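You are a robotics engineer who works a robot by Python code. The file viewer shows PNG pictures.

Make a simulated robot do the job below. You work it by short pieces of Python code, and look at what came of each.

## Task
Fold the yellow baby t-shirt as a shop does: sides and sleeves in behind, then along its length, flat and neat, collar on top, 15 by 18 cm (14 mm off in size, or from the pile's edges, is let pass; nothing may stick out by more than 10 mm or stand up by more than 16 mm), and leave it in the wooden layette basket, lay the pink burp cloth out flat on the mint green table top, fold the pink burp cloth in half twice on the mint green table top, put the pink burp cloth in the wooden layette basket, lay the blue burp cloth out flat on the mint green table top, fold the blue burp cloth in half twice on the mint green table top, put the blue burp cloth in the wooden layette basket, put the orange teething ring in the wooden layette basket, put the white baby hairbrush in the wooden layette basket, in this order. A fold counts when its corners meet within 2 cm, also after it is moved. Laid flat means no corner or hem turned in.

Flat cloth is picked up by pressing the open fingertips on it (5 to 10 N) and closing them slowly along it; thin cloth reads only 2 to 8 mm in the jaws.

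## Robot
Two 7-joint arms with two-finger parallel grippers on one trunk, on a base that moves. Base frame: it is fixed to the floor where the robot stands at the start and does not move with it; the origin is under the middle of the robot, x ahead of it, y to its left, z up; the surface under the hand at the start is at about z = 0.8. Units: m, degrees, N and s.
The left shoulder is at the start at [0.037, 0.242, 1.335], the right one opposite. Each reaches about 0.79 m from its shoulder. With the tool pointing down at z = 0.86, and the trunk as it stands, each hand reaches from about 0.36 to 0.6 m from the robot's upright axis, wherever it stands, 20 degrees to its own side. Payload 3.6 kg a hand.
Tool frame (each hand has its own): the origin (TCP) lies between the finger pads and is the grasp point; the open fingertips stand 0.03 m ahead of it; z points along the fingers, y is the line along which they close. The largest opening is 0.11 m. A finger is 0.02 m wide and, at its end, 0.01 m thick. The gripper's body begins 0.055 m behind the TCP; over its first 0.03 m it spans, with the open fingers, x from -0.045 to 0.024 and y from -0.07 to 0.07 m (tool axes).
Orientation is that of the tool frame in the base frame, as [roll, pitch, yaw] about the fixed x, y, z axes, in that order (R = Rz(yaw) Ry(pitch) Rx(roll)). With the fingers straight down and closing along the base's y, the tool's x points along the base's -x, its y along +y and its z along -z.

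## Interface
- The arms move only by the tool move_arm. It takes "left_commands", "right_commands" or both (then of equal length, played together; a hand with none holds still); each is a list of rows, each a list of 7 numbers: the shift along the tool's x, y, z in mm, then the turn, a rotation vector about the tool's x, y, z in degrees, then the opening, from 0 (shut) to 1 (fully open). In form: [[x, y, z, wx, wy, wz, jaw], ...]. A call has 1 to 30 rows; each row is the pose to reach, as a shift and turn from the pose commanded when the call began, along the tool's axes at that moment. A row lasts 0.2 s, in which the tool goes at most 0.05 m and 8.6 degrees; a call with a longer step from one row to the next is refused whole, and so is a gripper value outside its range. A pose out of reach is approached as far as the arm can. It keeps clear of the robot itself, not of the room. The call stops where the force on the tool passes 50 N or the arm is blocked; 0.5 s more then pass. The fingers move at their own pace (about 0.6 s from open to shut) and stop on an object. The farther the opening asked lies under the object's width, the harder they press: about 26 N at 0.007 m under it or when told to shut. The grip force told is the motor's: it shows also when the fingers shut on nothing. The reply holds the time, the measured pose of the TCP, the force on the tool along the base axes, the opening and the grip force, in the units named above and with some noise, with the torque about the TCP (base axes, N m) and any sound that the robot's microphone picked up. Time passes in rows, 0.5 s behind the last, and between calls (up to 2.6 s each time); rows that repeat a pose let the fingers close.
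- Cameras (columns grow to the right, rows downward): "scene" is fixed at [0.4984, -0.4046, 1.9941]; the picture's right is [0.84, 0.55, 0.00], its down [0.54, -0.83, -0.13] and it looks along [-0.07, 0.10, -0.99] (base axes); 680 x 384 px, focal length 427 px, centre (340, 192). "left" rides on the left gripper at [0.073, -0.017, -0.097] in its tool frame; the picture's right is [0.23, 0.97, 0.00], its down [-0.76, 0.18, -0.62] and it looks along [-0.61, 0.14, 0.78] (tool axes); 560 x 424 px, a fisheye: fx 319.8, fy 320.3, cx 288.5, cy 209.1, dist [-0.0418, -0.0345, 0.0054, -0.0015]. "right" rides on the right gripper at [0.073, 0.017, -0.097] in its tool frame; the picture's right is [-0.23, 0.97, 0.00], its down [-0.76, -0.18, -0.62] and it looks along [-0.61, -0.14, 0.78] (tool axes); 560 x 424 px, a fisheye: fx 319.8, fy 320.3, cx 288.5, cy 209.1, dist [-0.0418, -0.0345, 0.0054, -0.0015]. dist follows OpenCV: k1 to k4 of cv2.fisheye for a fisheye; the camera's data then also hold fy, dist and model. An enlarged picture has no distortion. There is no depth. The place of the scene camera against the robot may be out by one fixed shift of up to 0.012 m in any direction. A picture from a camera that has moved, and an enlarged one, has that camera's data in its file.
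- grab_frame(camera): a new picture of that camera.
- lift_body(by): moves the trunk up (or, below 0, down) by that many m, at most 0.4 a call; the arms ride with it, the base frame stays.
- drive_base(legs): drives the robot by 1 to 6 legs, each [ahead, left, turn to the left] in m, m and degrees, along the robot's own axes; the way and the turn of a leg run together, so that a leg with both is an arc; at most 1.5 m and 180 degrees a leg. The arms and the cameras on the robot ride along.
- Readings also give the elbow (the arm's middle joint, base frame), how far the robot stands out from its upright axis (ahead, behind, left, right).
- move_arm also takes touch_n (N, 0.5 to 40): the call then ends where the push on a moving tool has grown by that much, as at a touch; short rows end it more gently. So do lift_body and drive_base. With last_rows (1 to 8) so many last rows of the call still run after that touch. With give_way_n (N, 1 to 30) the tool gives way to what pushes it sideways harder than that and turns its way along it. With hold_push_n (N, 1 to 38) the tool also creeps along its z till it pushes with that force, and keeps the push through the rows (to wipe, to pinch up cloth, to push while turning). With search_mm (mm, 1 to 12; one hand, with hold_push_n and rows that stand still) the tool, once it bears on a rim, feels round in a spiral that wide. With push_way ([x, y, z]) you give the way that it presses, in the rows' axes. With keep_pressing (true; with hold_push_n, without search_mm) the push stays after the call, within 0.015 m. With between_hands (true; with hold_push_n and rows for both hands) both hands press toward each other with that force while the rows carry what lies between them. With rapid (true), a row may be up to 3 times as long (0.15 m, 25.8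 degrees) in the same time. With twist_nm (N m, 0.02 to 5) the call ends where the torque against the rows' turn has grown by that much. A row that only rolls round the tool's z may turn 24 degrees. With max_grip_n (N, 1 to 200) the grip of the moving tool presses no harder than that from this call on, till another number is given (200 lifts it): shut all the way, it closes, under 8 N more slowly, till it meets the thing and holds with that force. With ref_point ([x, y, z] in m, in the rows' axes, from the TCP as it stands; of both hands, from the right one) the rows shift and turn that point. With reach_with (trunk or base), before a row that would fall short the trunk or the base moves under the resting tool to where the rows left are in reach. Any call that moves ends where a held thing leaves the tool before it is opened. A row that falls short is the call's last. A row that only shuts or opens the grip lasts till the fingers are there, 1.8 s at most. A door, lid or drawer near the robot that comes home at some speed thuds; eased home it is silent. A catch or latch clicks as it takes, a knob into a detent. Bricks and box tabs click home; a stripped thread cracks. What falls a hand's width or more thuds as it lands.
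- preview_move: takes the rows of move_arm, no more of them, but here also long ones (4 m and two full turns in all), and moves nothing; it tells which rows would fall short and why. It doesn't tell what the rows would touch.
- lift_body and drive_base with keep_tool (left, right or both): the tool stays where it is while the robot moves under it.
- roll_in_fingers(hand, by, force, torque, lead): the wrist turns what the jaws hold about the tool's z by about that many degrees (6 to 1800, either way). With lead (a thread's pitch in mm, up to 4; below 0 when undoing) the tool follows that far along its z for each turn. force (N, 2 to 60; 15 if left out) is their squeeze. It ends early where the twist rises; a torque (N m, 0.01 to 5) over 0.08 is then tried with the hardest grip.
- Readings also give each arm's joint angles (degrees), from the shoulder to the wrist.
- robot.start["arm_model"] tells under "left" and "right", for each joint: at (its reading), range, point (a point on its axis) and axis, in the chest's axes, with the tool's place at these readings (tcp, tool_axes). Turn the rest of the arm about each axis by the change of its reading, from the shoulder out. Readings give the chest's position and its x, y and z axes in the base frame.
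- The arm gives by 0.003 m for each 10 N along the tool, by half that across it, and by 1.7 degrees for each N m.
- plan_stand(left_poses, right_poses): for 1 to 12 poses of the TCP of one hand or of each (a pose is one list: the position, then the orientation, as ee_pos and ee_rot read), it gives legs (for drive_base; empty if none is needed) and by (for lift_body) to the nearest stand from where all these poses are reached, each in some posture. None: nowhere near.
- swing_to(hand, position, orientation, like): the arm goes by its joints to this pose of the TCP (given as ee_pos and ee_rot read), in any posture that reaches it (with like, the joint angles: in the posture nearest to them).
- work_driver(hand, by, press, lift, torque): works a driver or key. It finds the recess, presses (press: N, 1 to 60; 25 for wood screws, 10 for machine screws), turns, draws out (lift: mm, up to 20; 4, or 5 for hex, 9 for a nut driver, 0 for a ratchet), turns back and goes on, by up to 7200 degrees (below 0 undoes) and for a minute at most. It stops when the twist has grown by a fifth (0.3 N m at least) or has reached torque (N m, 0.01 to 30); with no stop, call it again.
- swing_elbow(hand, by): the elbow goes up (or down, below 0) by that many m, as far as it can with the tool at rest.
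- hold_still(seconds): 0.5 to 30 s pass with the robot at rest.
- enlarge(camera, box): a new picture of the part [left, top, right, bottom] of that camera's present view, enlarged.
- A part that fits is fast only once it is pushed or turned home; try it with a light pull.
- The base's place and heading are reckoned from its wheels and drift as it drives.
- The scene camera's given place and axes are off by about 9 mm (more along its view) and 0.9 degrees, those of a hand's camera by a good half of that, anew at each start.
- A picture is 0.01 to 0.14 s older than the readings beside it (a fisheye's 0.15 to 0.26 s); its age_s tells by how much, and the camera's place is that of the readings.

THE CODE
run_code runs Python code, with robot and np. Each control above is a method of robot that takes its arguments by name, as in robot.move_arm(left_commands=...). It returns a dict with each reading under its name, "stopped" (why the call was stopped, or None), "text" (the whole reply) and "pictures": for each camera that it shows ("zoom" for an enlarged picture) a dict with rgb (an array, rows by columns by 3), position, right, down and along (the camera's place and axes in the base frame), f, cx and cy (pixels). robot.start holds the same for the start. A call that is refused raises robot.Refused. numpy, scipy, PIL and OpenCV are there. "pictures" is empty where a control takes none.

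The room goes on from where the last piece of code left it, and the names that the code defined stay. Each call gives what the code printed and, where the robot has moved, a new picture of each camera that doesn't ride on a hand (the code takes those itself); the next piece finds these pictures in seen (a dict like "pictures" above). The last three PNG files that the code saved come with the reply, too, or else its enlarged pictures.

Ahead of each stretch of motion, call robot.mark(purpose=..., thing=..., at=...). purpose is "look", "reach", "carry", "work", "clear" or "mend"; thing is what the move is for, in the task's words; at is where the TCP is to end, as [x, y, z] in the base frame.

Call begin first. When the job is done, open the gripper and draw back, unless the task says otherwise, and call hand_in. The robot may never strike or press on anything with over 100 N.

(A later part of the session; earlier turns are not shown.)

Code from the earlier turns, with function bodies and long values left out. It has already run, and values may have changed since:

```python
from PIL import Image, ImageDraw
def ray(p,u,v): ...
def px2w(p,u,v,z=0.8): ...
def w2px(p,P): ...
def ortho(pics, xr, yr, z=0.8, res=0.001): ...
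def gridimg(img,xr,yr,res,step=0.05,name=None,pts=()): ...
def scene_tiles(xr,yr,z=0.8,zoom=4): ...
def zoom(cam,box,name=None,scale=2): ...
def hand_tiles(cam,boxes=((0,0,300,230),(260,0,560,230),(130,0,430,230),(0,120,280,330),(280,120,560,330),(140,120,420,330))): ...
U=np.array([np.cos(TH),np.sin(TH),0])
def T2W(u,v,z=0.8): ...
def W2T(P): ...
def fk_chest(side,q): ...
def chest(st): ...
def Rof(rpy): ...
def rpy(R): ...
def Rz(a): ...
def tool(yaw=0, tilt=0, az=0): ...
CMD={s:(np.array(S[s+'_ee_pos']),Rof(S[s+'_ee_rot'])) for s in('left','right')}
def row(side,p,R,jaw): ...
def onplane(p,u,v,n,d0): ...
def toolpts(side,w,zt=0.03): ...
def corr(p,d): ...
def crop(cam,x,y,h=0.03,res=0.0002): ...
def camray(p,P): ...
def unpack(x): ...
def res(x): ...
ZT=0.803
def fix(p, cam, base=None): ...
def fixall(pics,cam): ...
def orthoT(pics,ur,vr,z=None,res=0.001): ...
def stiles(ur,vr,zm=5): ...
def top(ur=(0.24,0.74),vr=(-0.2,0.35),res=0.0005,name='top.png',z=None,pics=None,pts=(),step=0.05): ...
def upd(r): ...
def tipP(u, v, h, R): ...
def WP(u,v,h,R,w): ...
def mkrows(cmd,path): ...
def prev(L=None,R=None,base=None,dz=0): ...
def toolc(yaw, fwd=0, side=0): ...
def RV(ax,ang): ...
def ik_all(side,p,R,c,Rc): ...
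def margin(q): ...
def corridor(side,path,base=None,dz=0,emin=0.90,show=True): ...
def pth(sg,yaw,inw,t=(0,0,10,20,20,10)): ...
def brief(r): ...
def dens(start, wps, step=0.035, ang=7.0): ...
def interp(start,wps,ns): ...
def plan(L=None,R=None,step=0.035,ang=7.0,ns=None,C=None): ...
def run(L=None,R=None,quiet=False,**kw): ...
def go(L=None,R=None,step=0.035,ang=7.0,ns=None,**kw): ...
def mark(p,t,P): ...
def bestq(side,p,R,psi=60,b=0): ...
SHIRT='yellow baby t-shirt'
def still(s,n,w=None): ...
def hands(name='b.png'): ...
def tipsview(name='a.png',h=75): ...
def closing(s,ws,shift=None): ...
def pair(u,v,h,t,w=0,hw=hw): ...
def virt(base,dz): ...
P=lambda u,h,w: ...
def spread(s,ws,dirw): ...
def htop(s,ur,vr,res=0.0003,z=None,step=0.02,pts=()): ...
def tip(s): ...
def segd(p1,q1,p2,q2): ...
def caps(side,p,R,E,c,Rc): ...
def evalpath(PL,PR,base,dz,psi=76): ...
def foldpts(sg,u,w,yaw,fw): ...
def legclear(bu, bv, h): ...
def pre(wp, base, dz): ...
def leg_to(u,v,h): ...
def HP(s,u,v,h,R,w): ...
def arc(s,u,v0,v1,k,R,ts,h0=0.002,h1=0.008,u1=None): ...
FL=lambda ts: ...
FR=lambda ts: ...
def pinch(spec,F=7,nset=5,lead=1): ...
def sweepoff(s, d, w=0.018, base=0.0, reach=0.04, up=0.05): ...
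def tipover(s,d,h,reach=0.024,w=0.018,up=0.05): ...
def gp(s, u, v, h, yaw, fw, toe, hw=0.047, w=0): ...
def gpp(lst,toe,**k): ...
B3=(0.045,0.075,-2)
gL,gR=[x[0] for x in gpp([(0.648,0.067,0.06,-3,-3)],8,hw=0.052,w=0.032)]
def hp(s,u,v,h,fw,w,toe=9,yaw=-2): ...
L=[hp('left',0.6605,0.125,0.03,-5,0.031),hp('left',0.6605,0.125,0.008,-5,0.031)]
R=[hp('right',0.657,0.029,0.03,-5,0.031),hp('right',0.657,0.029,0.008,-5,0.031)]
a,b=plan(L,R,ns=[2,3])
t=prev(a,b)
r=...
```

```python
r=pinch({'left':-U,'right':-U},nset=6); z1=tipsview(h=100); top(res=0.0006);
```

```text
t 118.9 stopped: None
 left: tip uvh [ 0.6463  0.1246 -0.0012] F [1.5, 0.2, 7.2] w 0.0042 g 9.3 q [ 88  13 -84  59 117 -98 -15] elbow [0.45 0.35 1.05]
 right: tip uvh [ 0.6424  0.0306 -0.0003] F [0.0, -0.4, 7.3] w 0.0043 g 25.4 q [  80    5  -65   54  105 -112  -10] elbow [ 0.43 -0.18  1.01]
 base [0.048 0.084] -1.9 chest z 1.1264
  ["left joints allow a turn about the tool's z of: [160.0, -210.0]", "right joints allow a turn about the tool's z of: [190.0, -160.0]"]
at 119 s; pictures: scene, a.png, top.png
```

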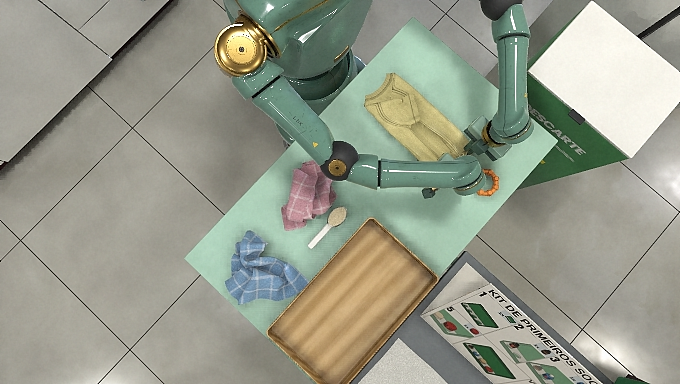

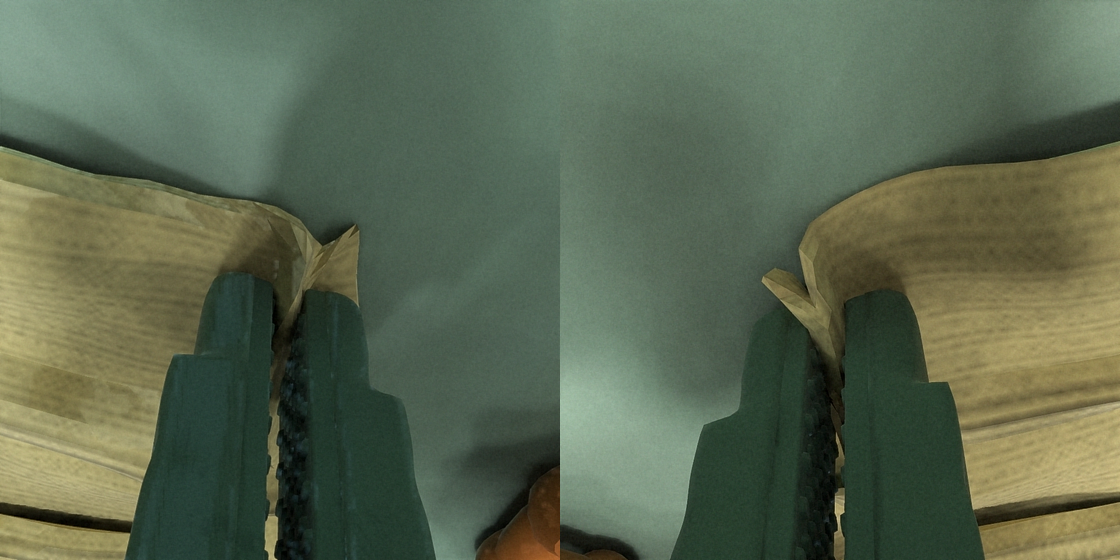

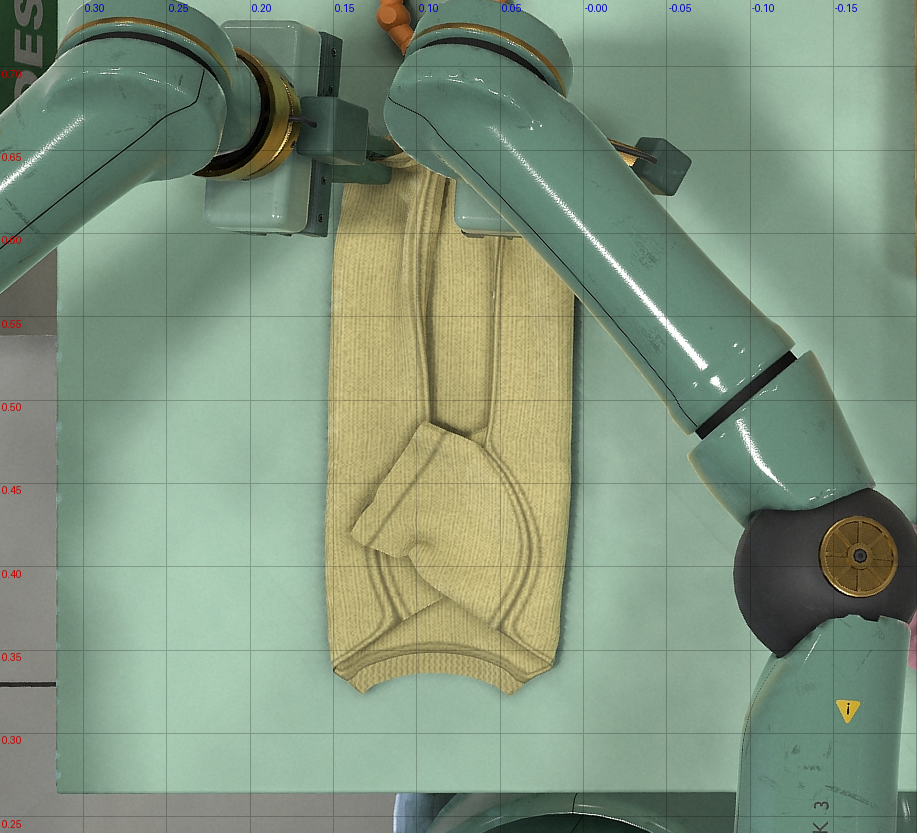

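```python
tl,tr=tip('left'),tip('right')
def hem(du,dv,h,fw,yaw=-2,w=0,k=1): 
    return hp('left',tl[0]+du-0.002*(1-k),tl[1]+dv,h,fw,w,yaw=yaw),hp('right',tr[0]+du+0.002*(1-k),tr[1]+dv,h,fw,w,yaw=yaw)
wps=[hem(-0.002,0,0.018,-4),hem(-0.018,0,0.05,-2),hem(-0.048,0.0,0.078,0)]
a,b=plan([w[0] for w in wps],[w[1] for w in wps],ns=[2,3,3]); t=prev(a,b); print(t)
if t.startswith('every'):
    mark('work',SHIRT,T2W(0.365,0.13,0.84)); r=run(a,b); hands(); tipsview(h=130)
```

```text
every row is in reach
t 121.0 stopped: None
 left: tip uvh [0.5978 0.1237 0.0708] F [0.4, -0.4, -0.3] w 0.004 g 8.9 q [  95   23  -85   86  119 -101    4] elbow [0.45 0.4  1.09]
 right: tip uvh [0.5941 0.031  0.0712] F [0.1, 0.2, 0.9] w 0.0042 g 25.9 q [  83   16  -68   84  114 -118   12] elbow [ 0.43 -0.23  1.03]
 base [0.048 0.084] -1.9 chest z 1.1262
  ["left joints allow a turn about the tool's z of: [190.0, -210.0]", "right joints allow a turn about the tool's z of: [200.0, -200.0]"]
at 121 s; pictures: scene, b.png, a.png
```

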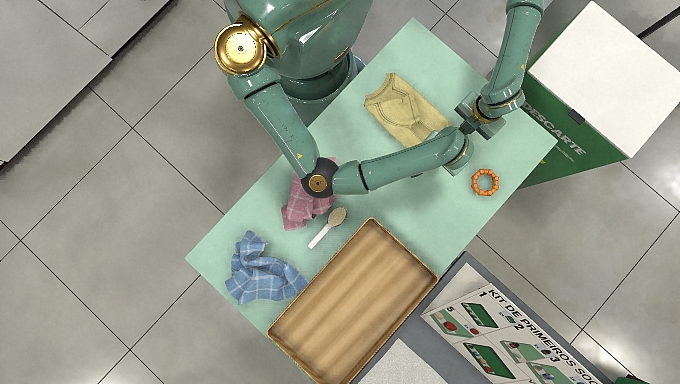

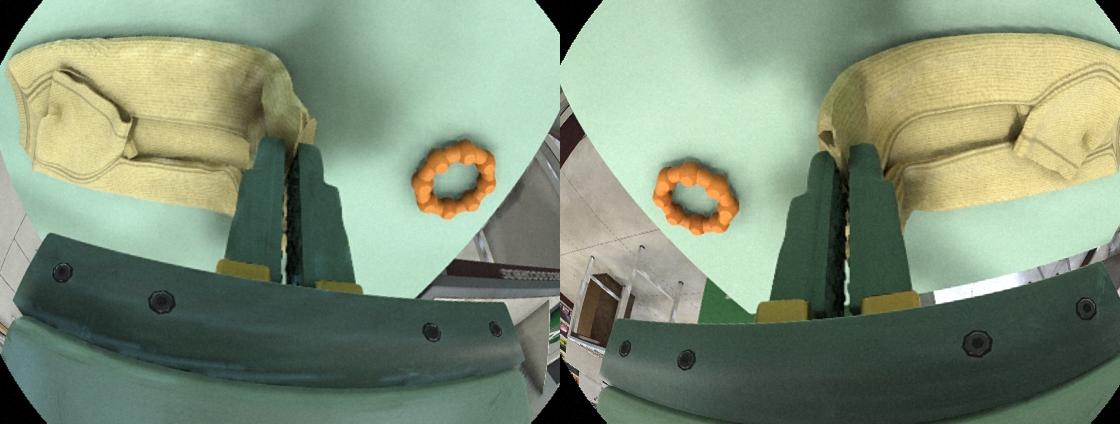

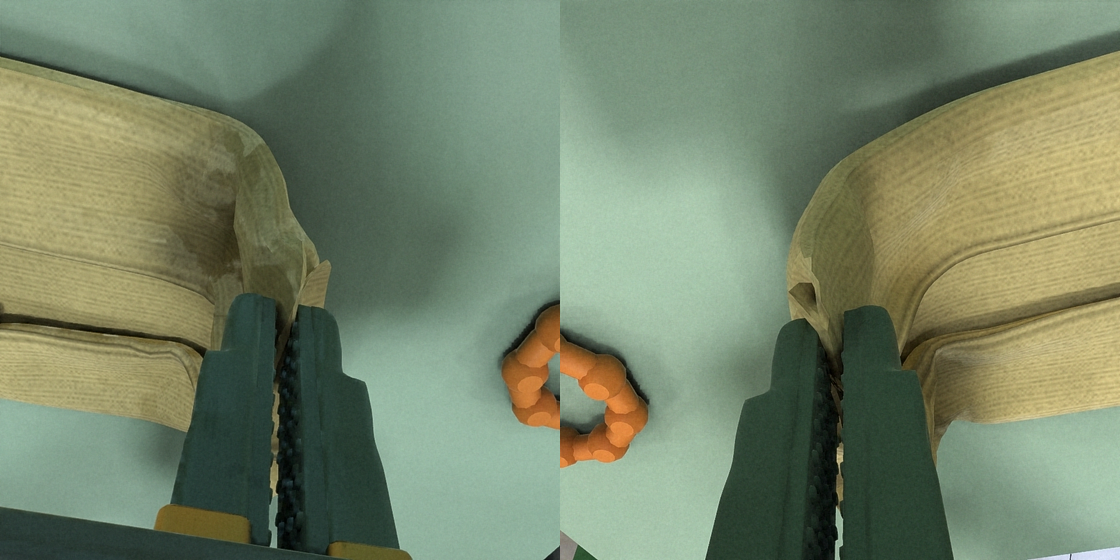

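```python
zoom('scene',[400,85,514,149],'a.png')
zs=[zoom('left',[200,60,360,260]),zoom('right',[220,60,380,260])]; Image.fromarray(np.hstack([z['rgb'] for z in zs])).save('b.png')
```

```text
at 121 s; pictures: a.png, b.png
```

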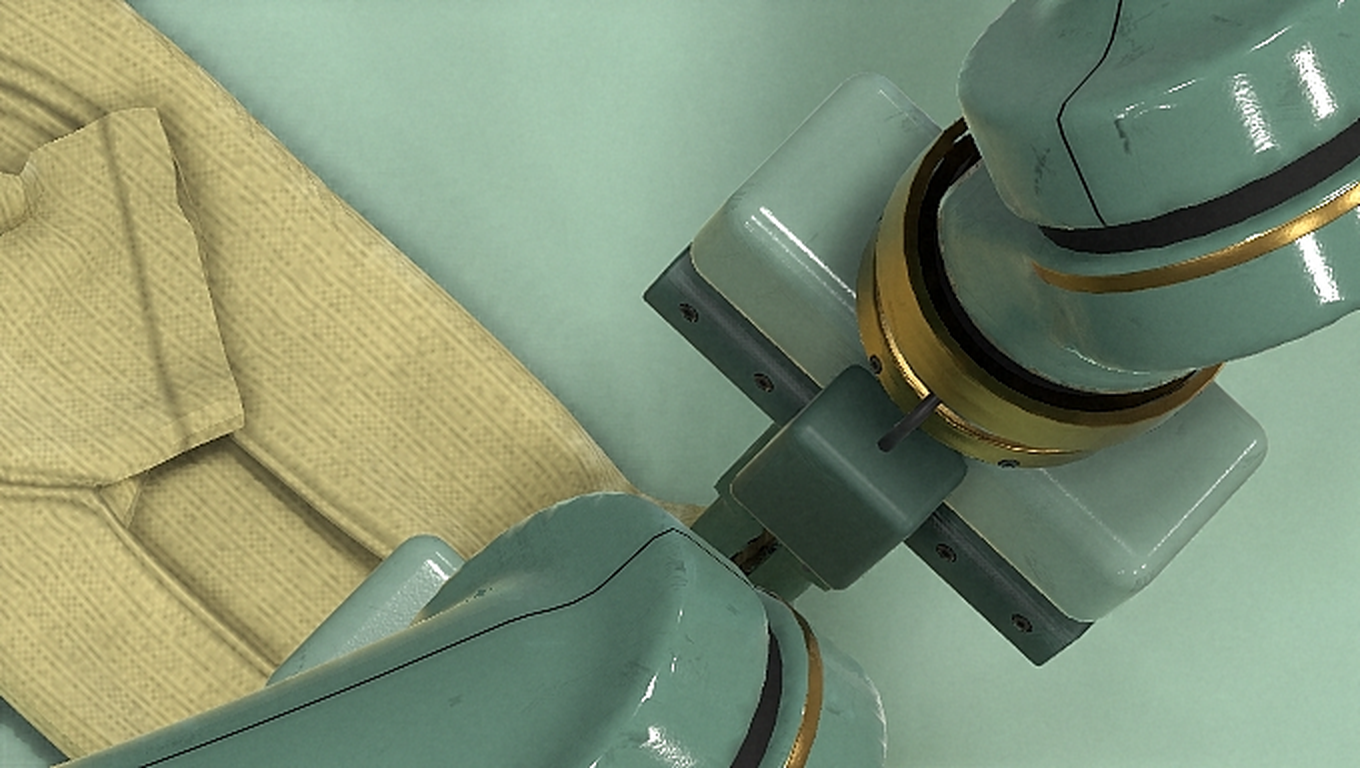

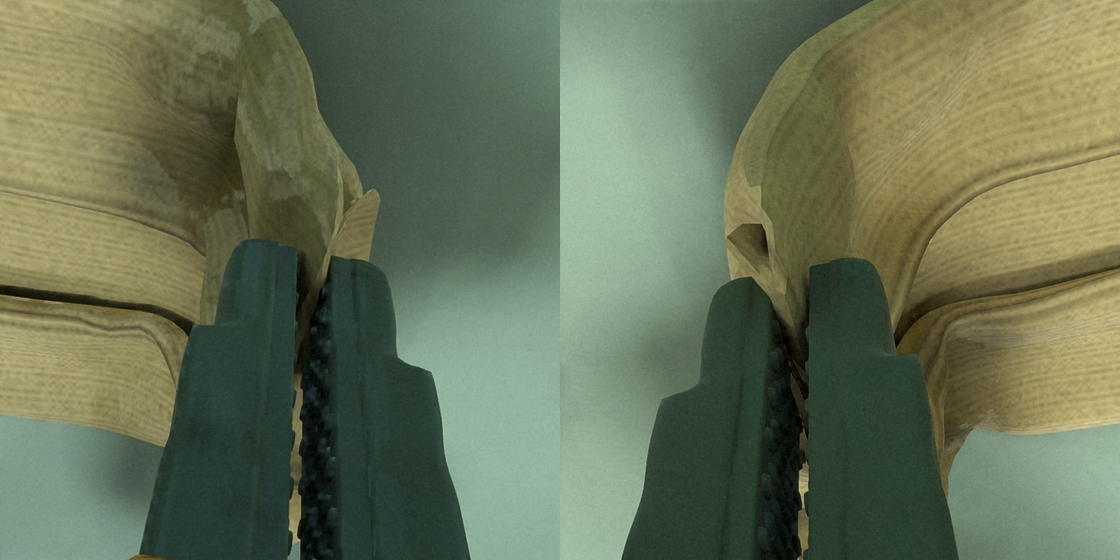

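```python
r=upd(robot.drive_base(legs=[leg_to(-0.112,0.088,-0.5)])); brief(r)
if not r['stopped']:
    wps=[(hp('left',0.392,0.130,0.052,0,0,yaw=0),hp('right',0.392,0.036,0.052,0,0,yaw=0)),(hp('left',0.371,0.130,0.022,0,0,yaw=0),hp('right',0.371,0.036,0.022,0,0,yaw=0))]
    a,b=plan([w[0] for w in wps],[w[1] for w in wps],ns=[4,4]); t=prev(a,b); print(t)
    if t.startswith('every'):
        r=run(a,b); hands(); top(res=0.0006)
        Image.fromarray(np.hstack([htop(s,(0.25,0.53),(-0.02,0.18),res=0.0004,z=ZT) for s in('left','right')])).save('a.png')
```

```text
t 122.8 stopped: None
 left: tip uvh [0.4358 0.1421 0.0713] F [0.1, -0.1, 0.1] w 0.004 g 8.8 q [  95   23  -85   86  119 -101    4] elbow [0.28 0.42 1.09]
 right: tip uvh [0.4342 0.0493 0.0724] F [-0.4, 0.0, 0.9] w 0.0042 g 26.3 q [  83   16  -68   84  113 -118   12] elbow [ 0.27 -0.22  1.03]
 base [-0.112  0.088] -0.2 chest z 1.1263
every row is in reach
t 124.8 stopped: None
 left: tip uvh [0.3719 0.1296 0.0172] F [0.5, -0.5, 0.2] w 0.004 g 9.4 q [ 89  26 -89 100 108 -94  13] elbow [0.27 0.44 1.06]
 right: tip uvh [0.3715 0.0359 0.0179] F [0.1, -0.2, 1.1] w 0.0042 g 26.4 q [  75   23  -71  100  107 -113   18] elbow [ 0.25 -0.26  1.  ]
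 base [-0.112  0.088] -0.2 chest z 1.1263
  ["left joints allow a turn about the tool's z of: [190.0, -190.0]", "right joints allow a turn about the tool's z of: [160.0, -200.0]"]
at 125 s; pictures: scene, b.png, top.png, a.png
```

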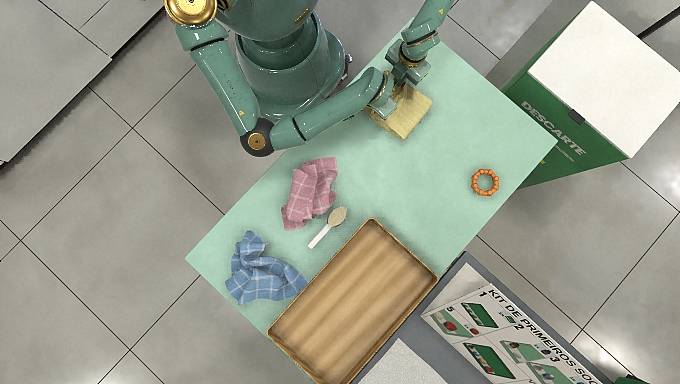

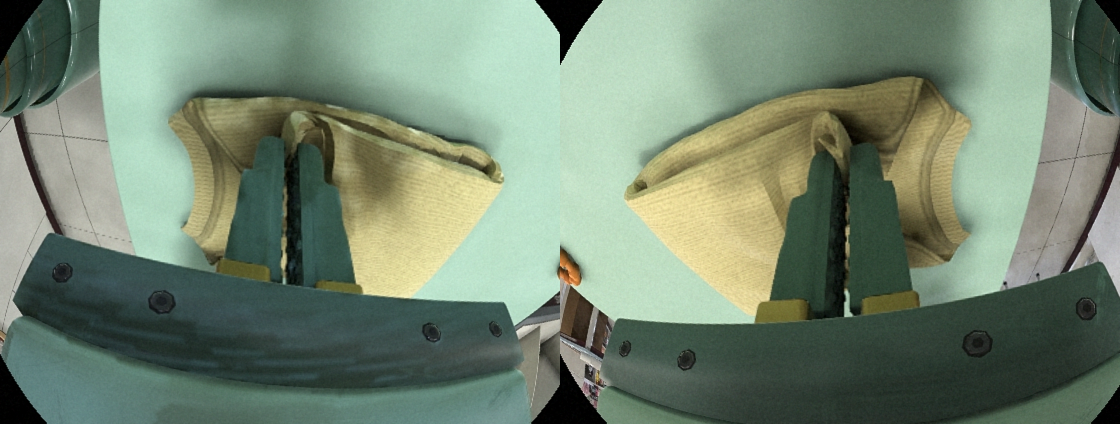

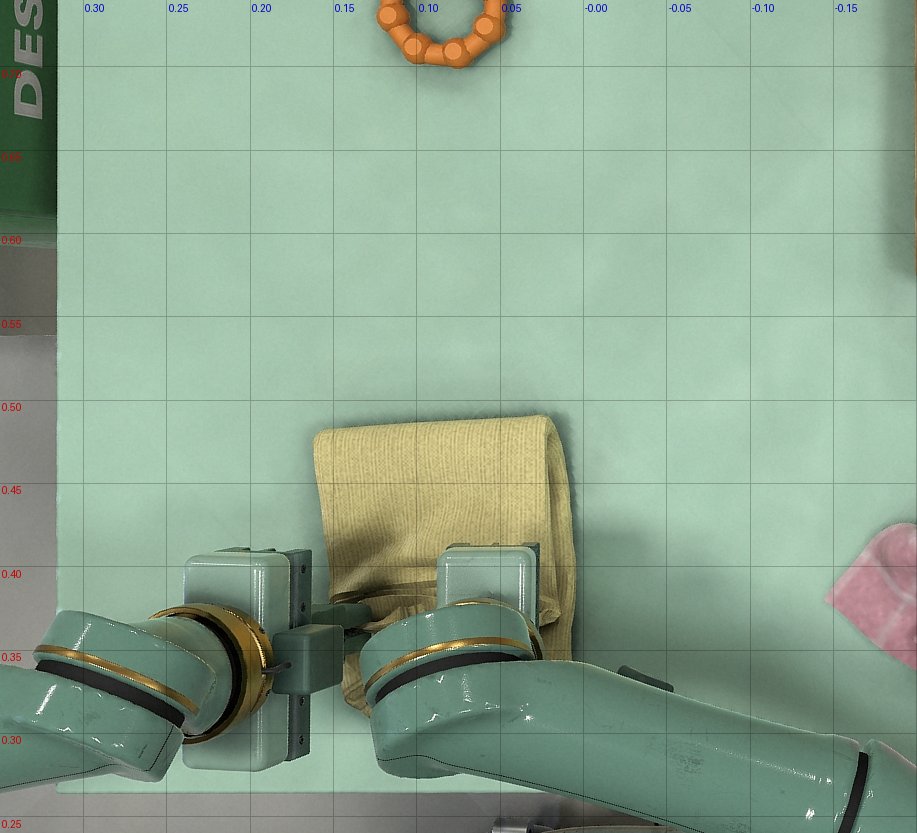

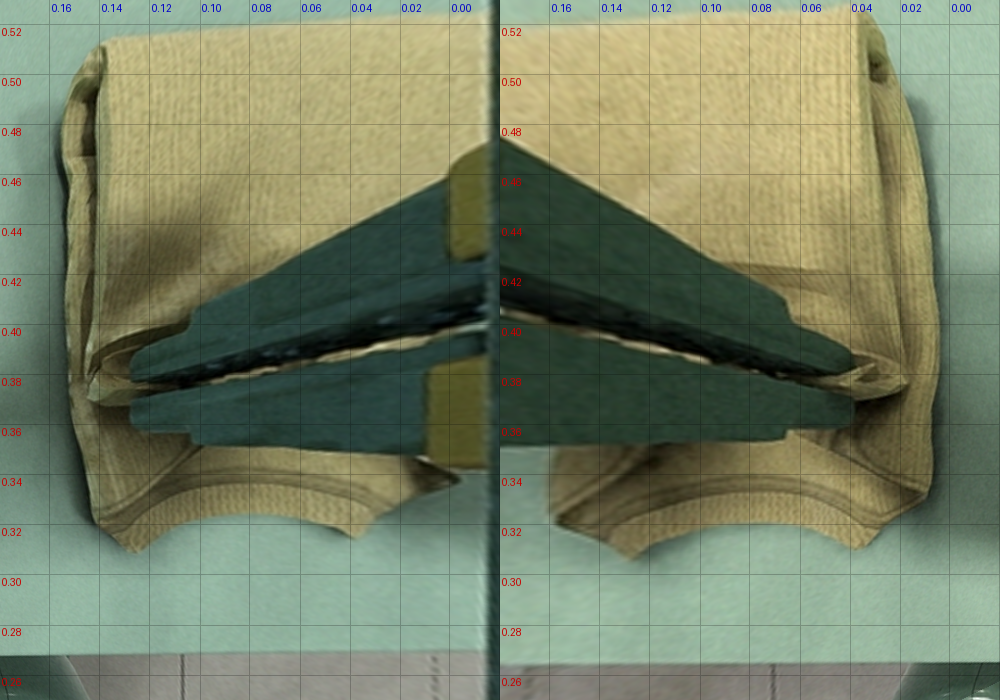

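```python
zl=zoom('left',[160,60,520,260],'a.png'); zr=zoom('right',[50,50,420,260],'b.png'); zoom('scene',[350,75,464,145],'c.png');
```

```text
at 125 s; pictures: a.png, b.png, c.png
```

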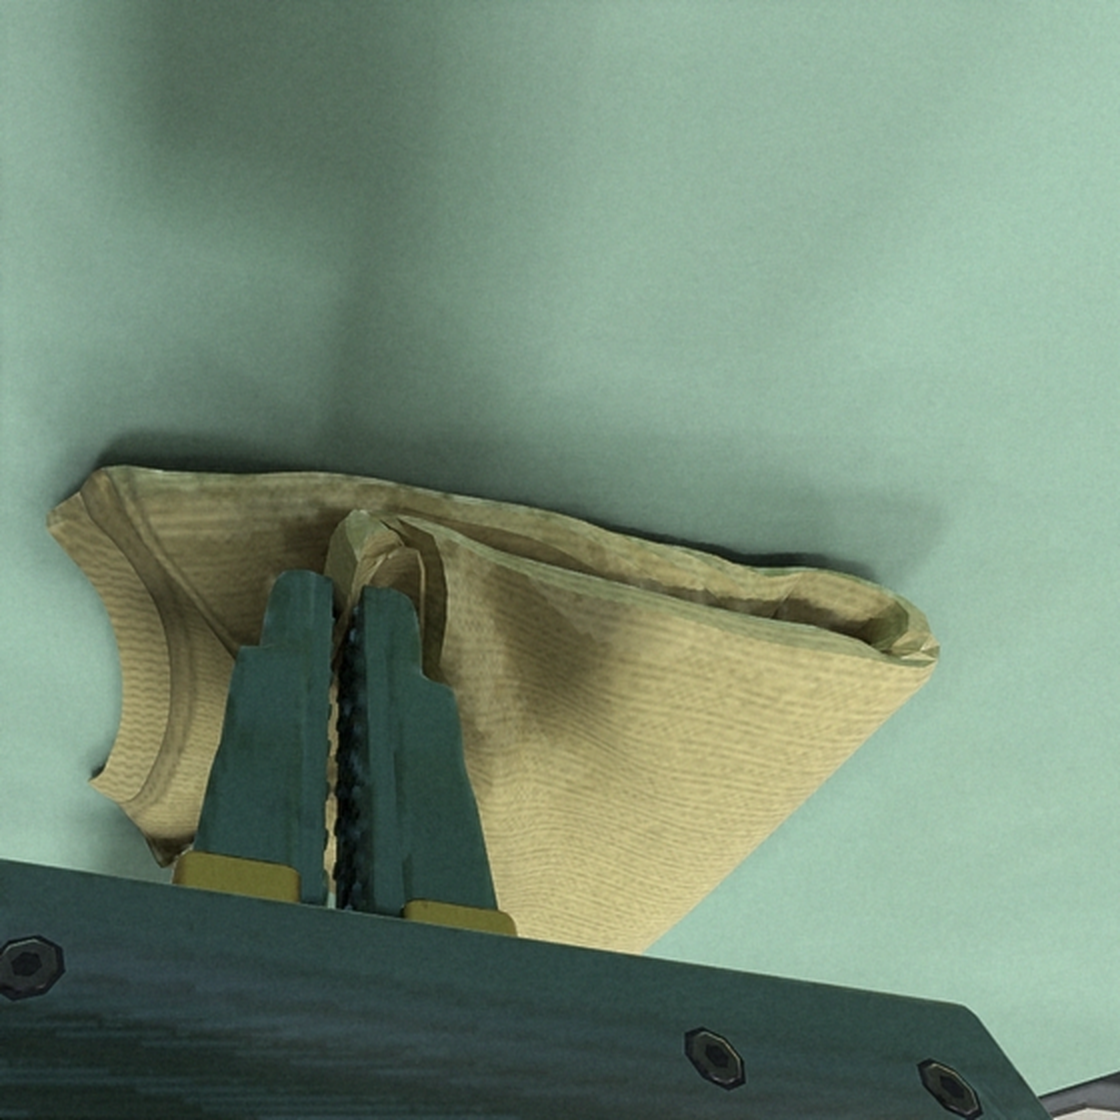

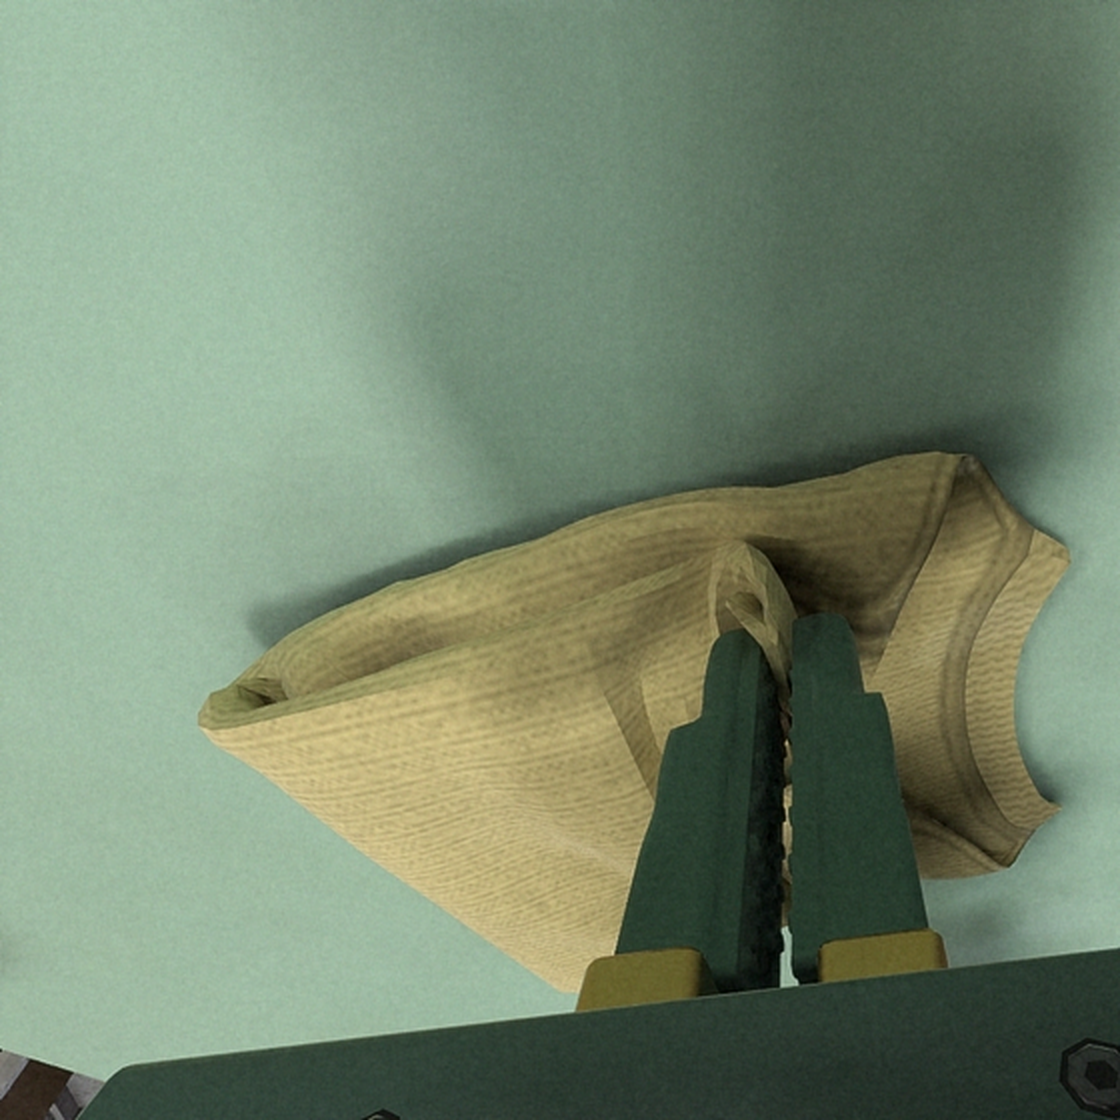

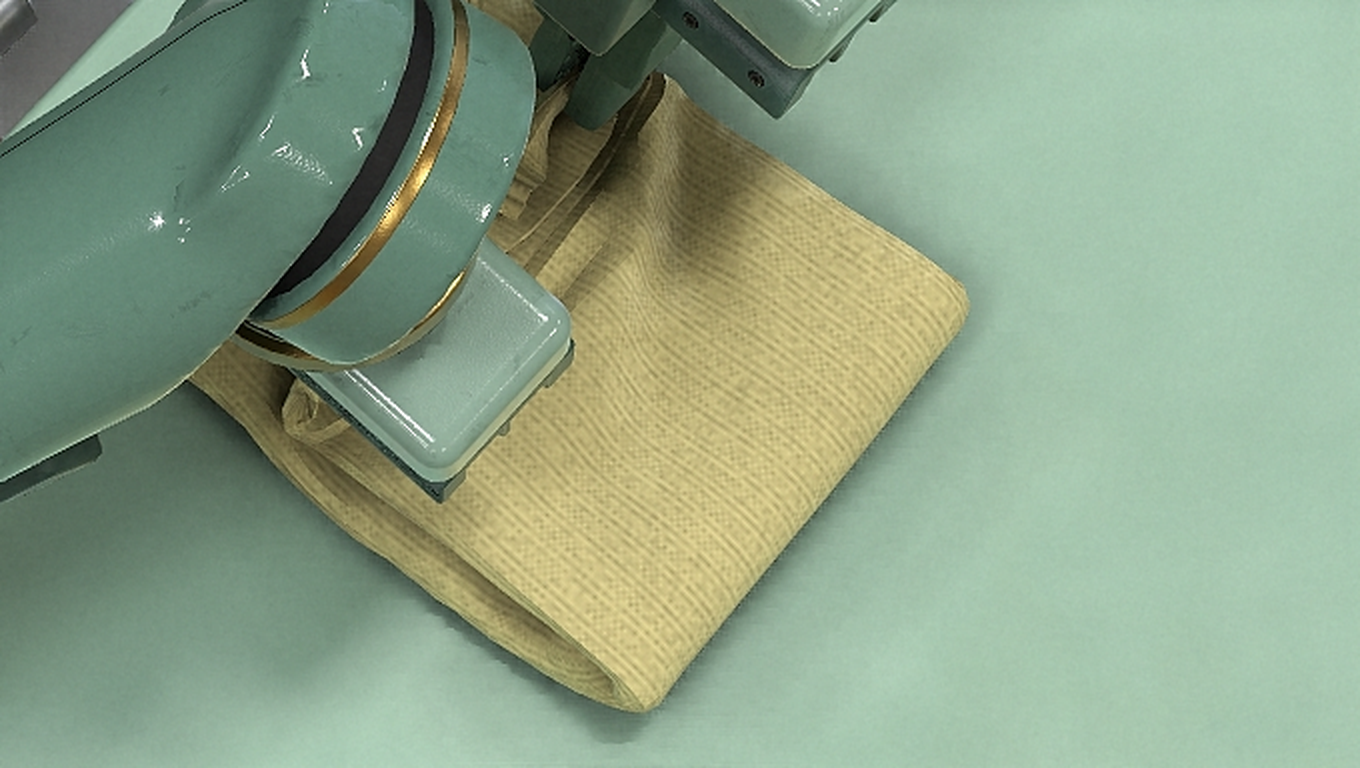

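```python
def hemp(u,v,h,yaw=2.5,w=0,fw=0): return gp('left',u,v,h,yaw,fw,9,hw=0.047,w=w),gp('right',u,v,h,yaw,fw,9,hw=0.047,w=w)
pts=[(0.378,0.083,0.055,1),(0.397,0.083,0.097,2),(0.425,0.083,0.135,2.5),(0.436,0.083,0.157,2.5),(0.402,0.081,0.134,2.5),(0.377,0.079,0.103,2.5),(0.361,0.078,0.071,2.5),(0.351,0.077,0.040,2.5),(0.349,0.077,0.020,2.5)]
wps=[hemp(*p) for p in pts]
a,b=plan([w[0] for w in wps],[w[1] for w in wps],ns=[2,2,2,3,2,2,2,2,2]); t=prev(a,b); print(t)
if t.startswith('every'):
    mark('mend',SHIRT,a[-1][0]); r=run(a,b); hands(); top(res=0.0006)
    Image.fromarray(np.hstack([htop(s,(0.25,0.53),(-0.02,0.18),res=0.0004,z=ZT) for s in('left','right')])).save('a.png')
```

```text
every row is in reach
t 129.8 stopped: None
 left: tip uvh [0.3468 0.1245 0.0148] F [-0.1, -0.4, 0.7] w 0.004 g 9.6 q [ 90  26 -92 106 107 -93  21] elbow [0.27 0.44 1.06]
 right: tip uvh [0.351  0.0302 0.0168] F [-0.3, -0.1, 1.1] w 0.0042 g 26.7 q [  74   26  -72  105  107 -113   18] elbow [ 0.24 -0.27  0.99]
 base [-0.112  0.088] -0.2 chest z 1.1259
  ["left joints allow a turn about the tool's z of: [200.0, -180.0]", "right joints allow a turn about the tool's z of: [160.0, -210.0]"]
at 130 s; pictures: scene, b.png, top.png, a.png
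```

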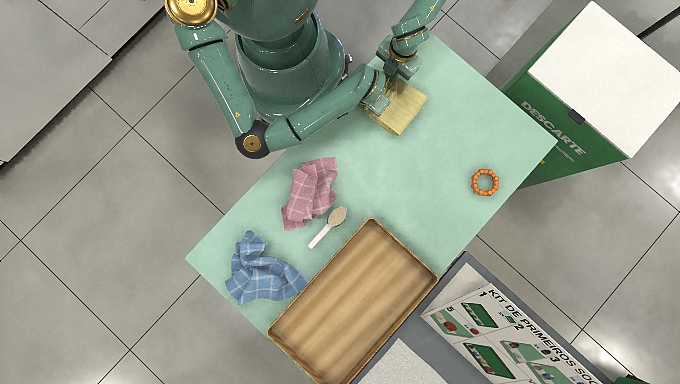

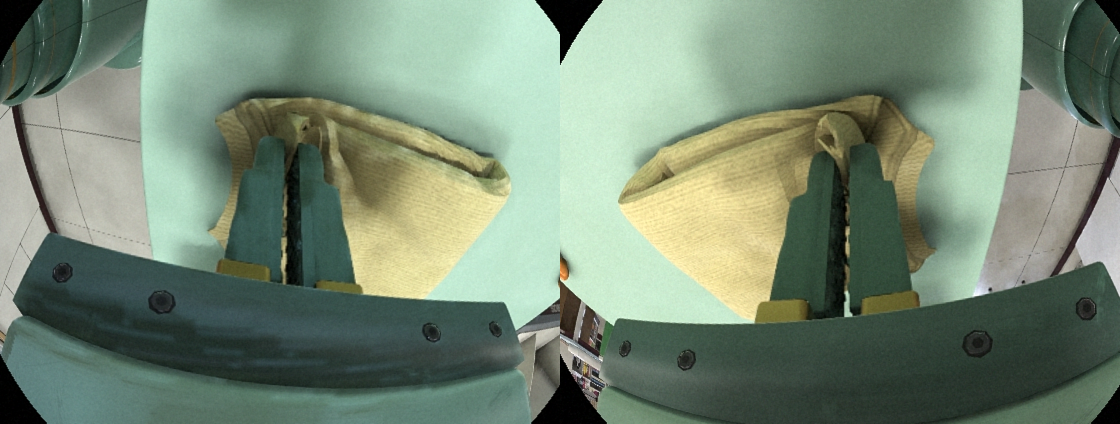

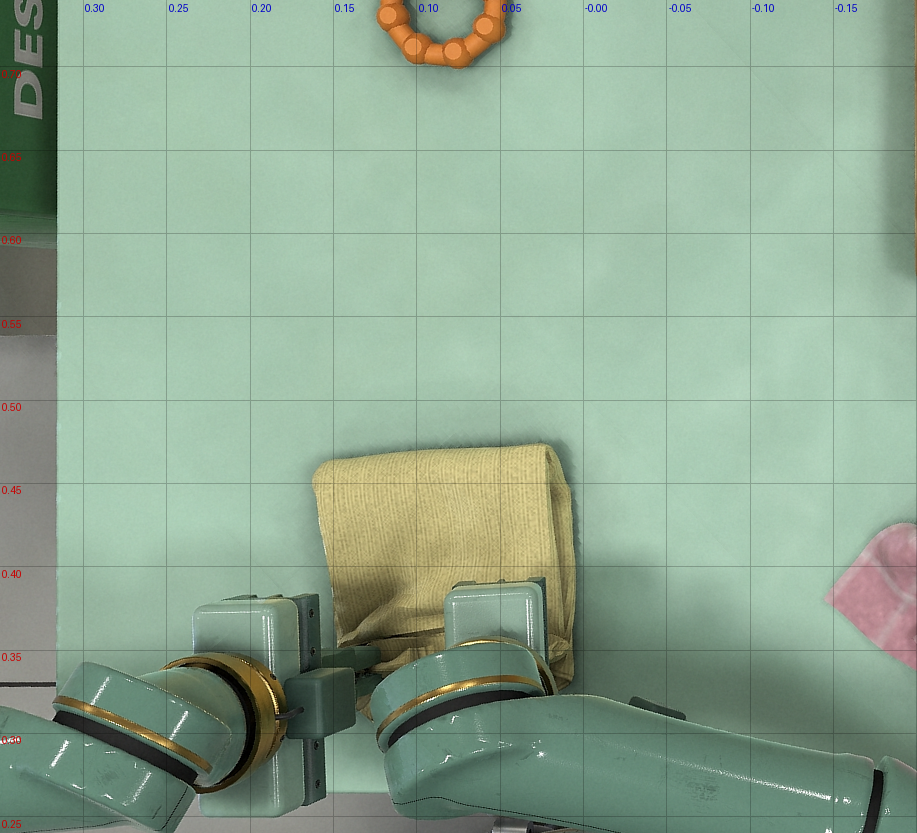

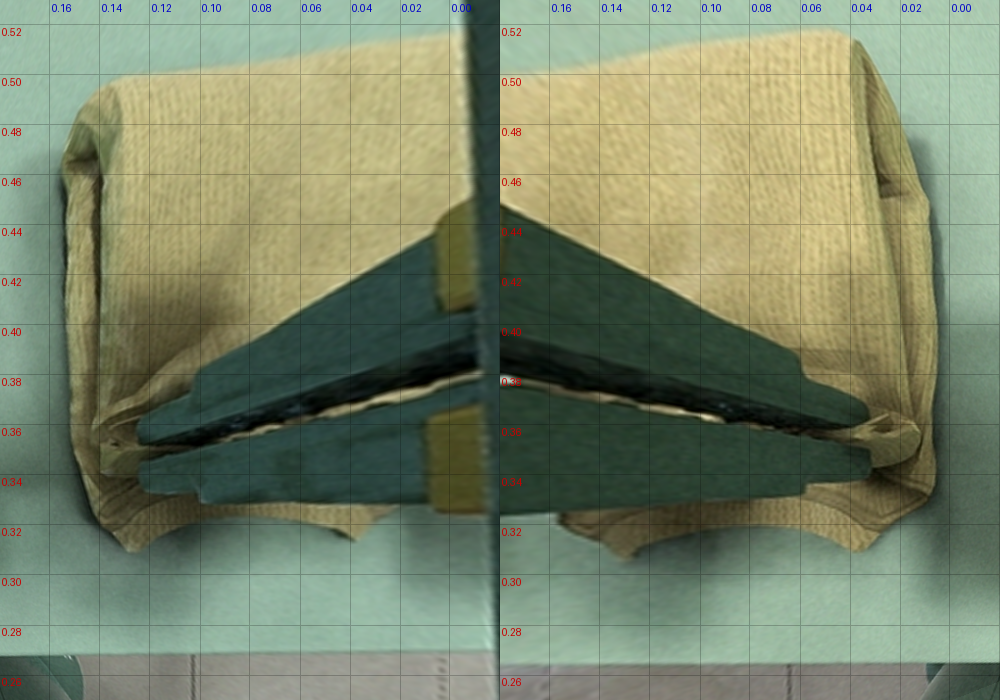

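```python
def tipover2(s,d,h,back=0.0,reach=0.024,w=0.018,up=0.05):
    t=tip(s); R=CMD[s][1]; d=np.array(d,float); o=t[:2]+d*((w-0.004)/2-back)
    pts=[(o,h),(o+d*(reach+back),h),(o+d*(reach+back+0.003),up)]
    return [HP(s,p[0],p[1],hh,R,w) for p,hh in pts]
L=tipover2('left',(-1,-0.04),0.018,reach=0.022); R=tipover2('right',(-1,-0.04),0.018,reach=0.022)
a,b=plan(L,R,ns=[2,4,2]); t=prev(a,b); print(t)
if t.startswith('every'):
    mark('clear',SHIRT,a[-1][0]); r=run(a,b); hands(); top(res=0.0006)
    zs=[zoom('left',[230,30,530,280]),zoom('right',[50,30,350,280])]; Image.fromarray(np.hstack([z['rgb'] for z in zs])).save('a.png')
```

```text
every row is in reach
t 131.8 stopped: None
 left: tip uvh [0.3148 0.1225 0.0444] F [0.4, -0.3, -0.1] w 0.018 g 0.2 q [ 94  27 -92 114 110 -94  28] elbow [0.27 0.44 1.08]
 right: tip uvh [0.319  0.0287 0.0465] F [-0.3, 0.0, 0.6] w 0.0182 g 0.1 q [  78   28  -73  114  113 -116   27] elbow [ 0.25 -0.28  1.01]
 base [-0.112  0.088] -0.2 chest z 1.1258
  ["left joints allow a turn about the tool's z of: [210.0, -150.0]", "right joints allow a turn about the tool's z of: [150.0, -220.0]"]
at 132 s; pictures: scene, b.png, top.png, a.png
```

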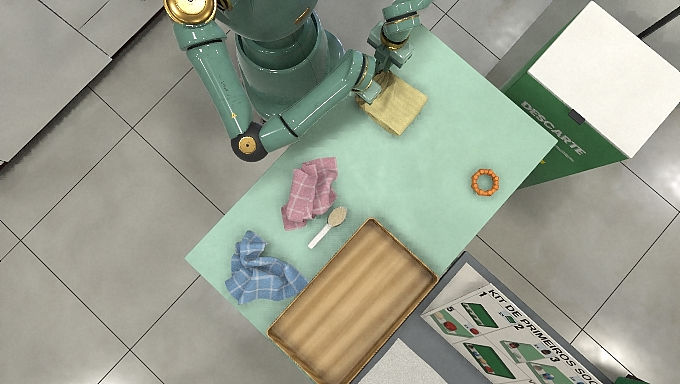

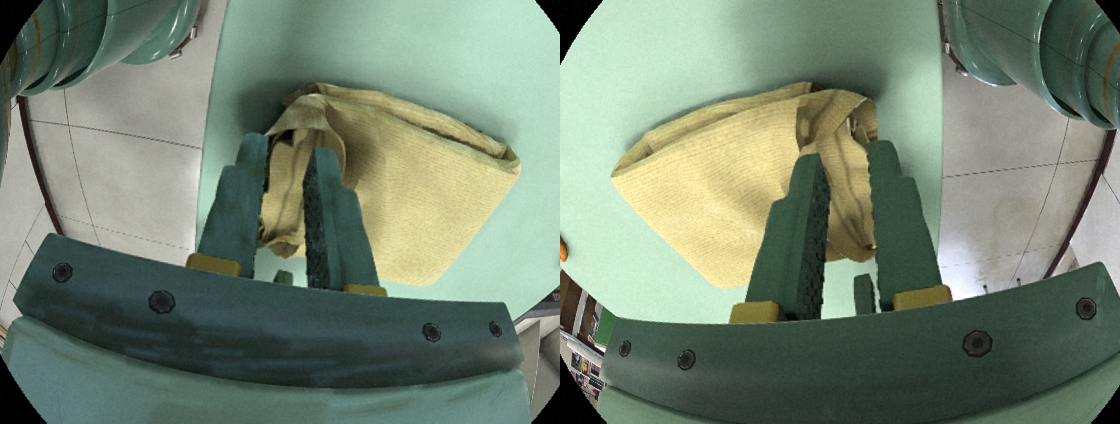

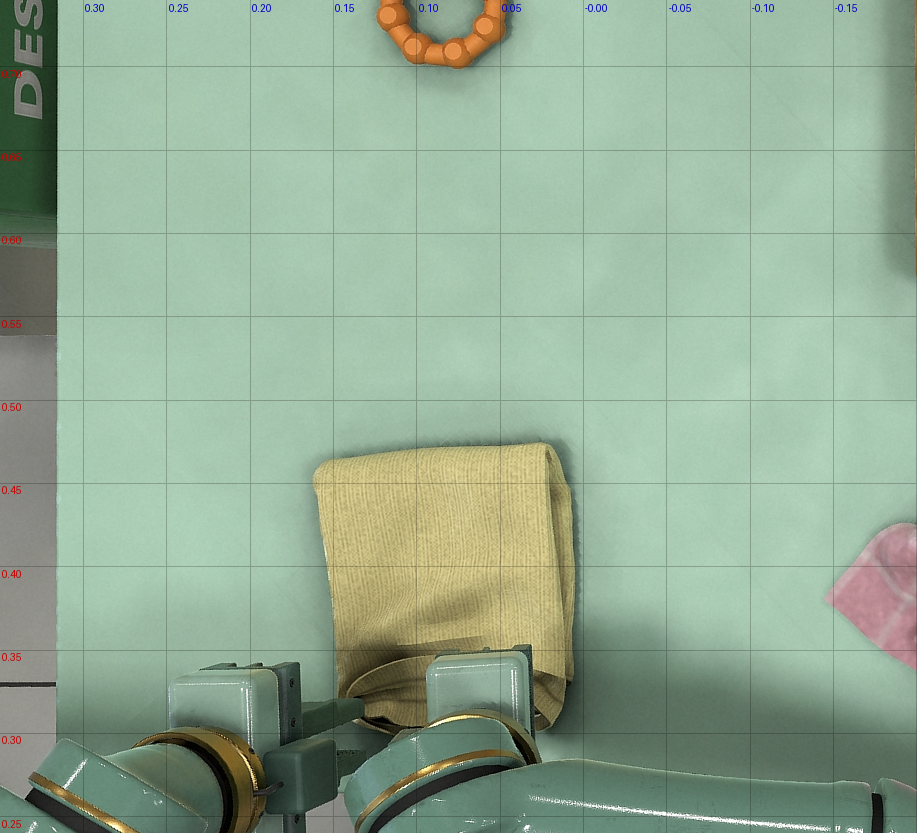

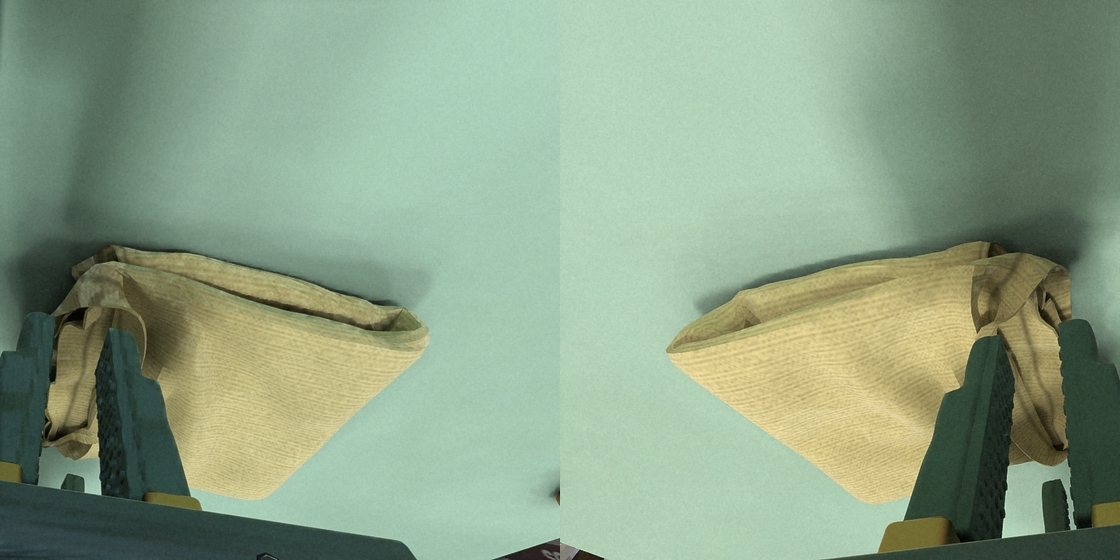

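```python
def hemq(u,v,h,w,yaw=2.5,fw=0,toe=9,hw=0.044): return gp('left',u,v,h,yaw,fw,toe,hw=hw,w=w),gp('right',u,v,h,yaw,fw,toe,hw=hw,w=w)
wps=[hemq(0.381,0.078,0.05,0.004,toe=10),hemq(0.381,0.078,0.015,0.004,toe=10)]
a,b=plan([w[0] for w in wps],[w[1] for w in wps],ns=[3,3]); t=prev(a,b); print(t)
if t.startswith('every'):
    mark('mend',SHIRT,a[-1][0]); r=run(a,b,quiet=True)
    r=run(still('left',7),still('right',7),hold_push_n=3.5); z0=tipsview(h=130)
```

```text
every row is in reach
t 135.5 stopped: None
 left: tip uvh [0.3799 0.1211 0.0048] F [0.2, 0.4, 2.2] w 0.0043 g 0.1 q [ 88  24 -90  98 106 -91  13] elbow [0.27 0.43 1.05]
 right: tip uvh [0.3825 0.0343 0.009 ] F [-0.2, 0.0, 1.4] w 0.0038 g 0.2 q [  72   23  -69   97  105 -112   10] elbow [ 0.24 -0.26  0.98]
 base [-0.112  0.088] -0.2 chest z 1.1265
  ["left joints allow a turn about the tool's z of: [190.0, -190.0]", "right joints allow a turn about the tool's z of: [170.0, -190.0]"]
at 136 s; pictures: scene, a.png
```

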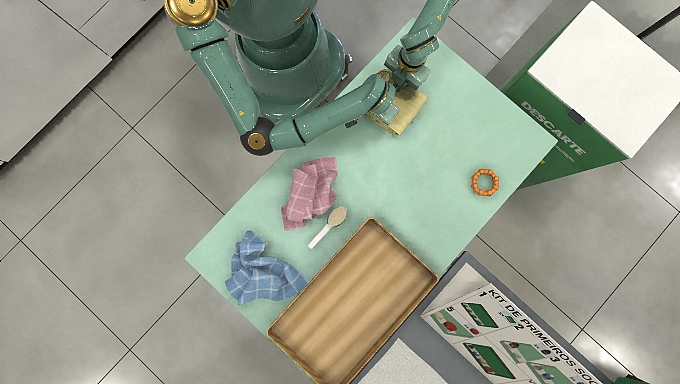

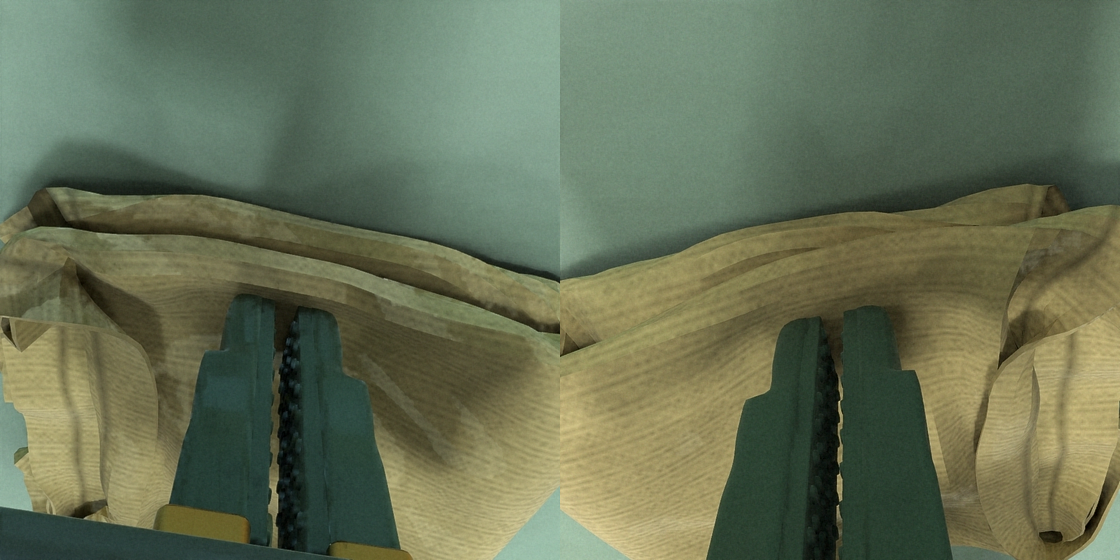

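```python
ws=list(np.linspace(0.012,0.066,10))
r=run(spread('left',ws,-U),spread('right',ws,-U)); hands(); tipsview(h=140); top(res=0.0006);
```

```text
t 137.9 stopped: None
 left: tip uvh [0.3482 0.1197 0.0046] F [0.9, -0.5, 2.0] w 0.0658 g 0.3 q [ 88  26 -92 106 104 -91  20] elbow [0.27 0.44 1.05]
 right: tip uvh [0.3517 0.0331 0.0089] F [-0.2, -0.5, 1.4] w 0.0658 g 0.5 q [  72   26  -70  105  105 -112   16] elbow [ 0.24 -0.27  0.98]
 base [-0.112  0.088] -0.2 chest z 1.1265
  ["left joints allow a turn about the tool's z of: [200.0, -160.0]", "right joints allow a turn about the tool's z of: [160.0, -200.0]"]
at 141 s; pictures: scene, b.png, a.png, top.png
```

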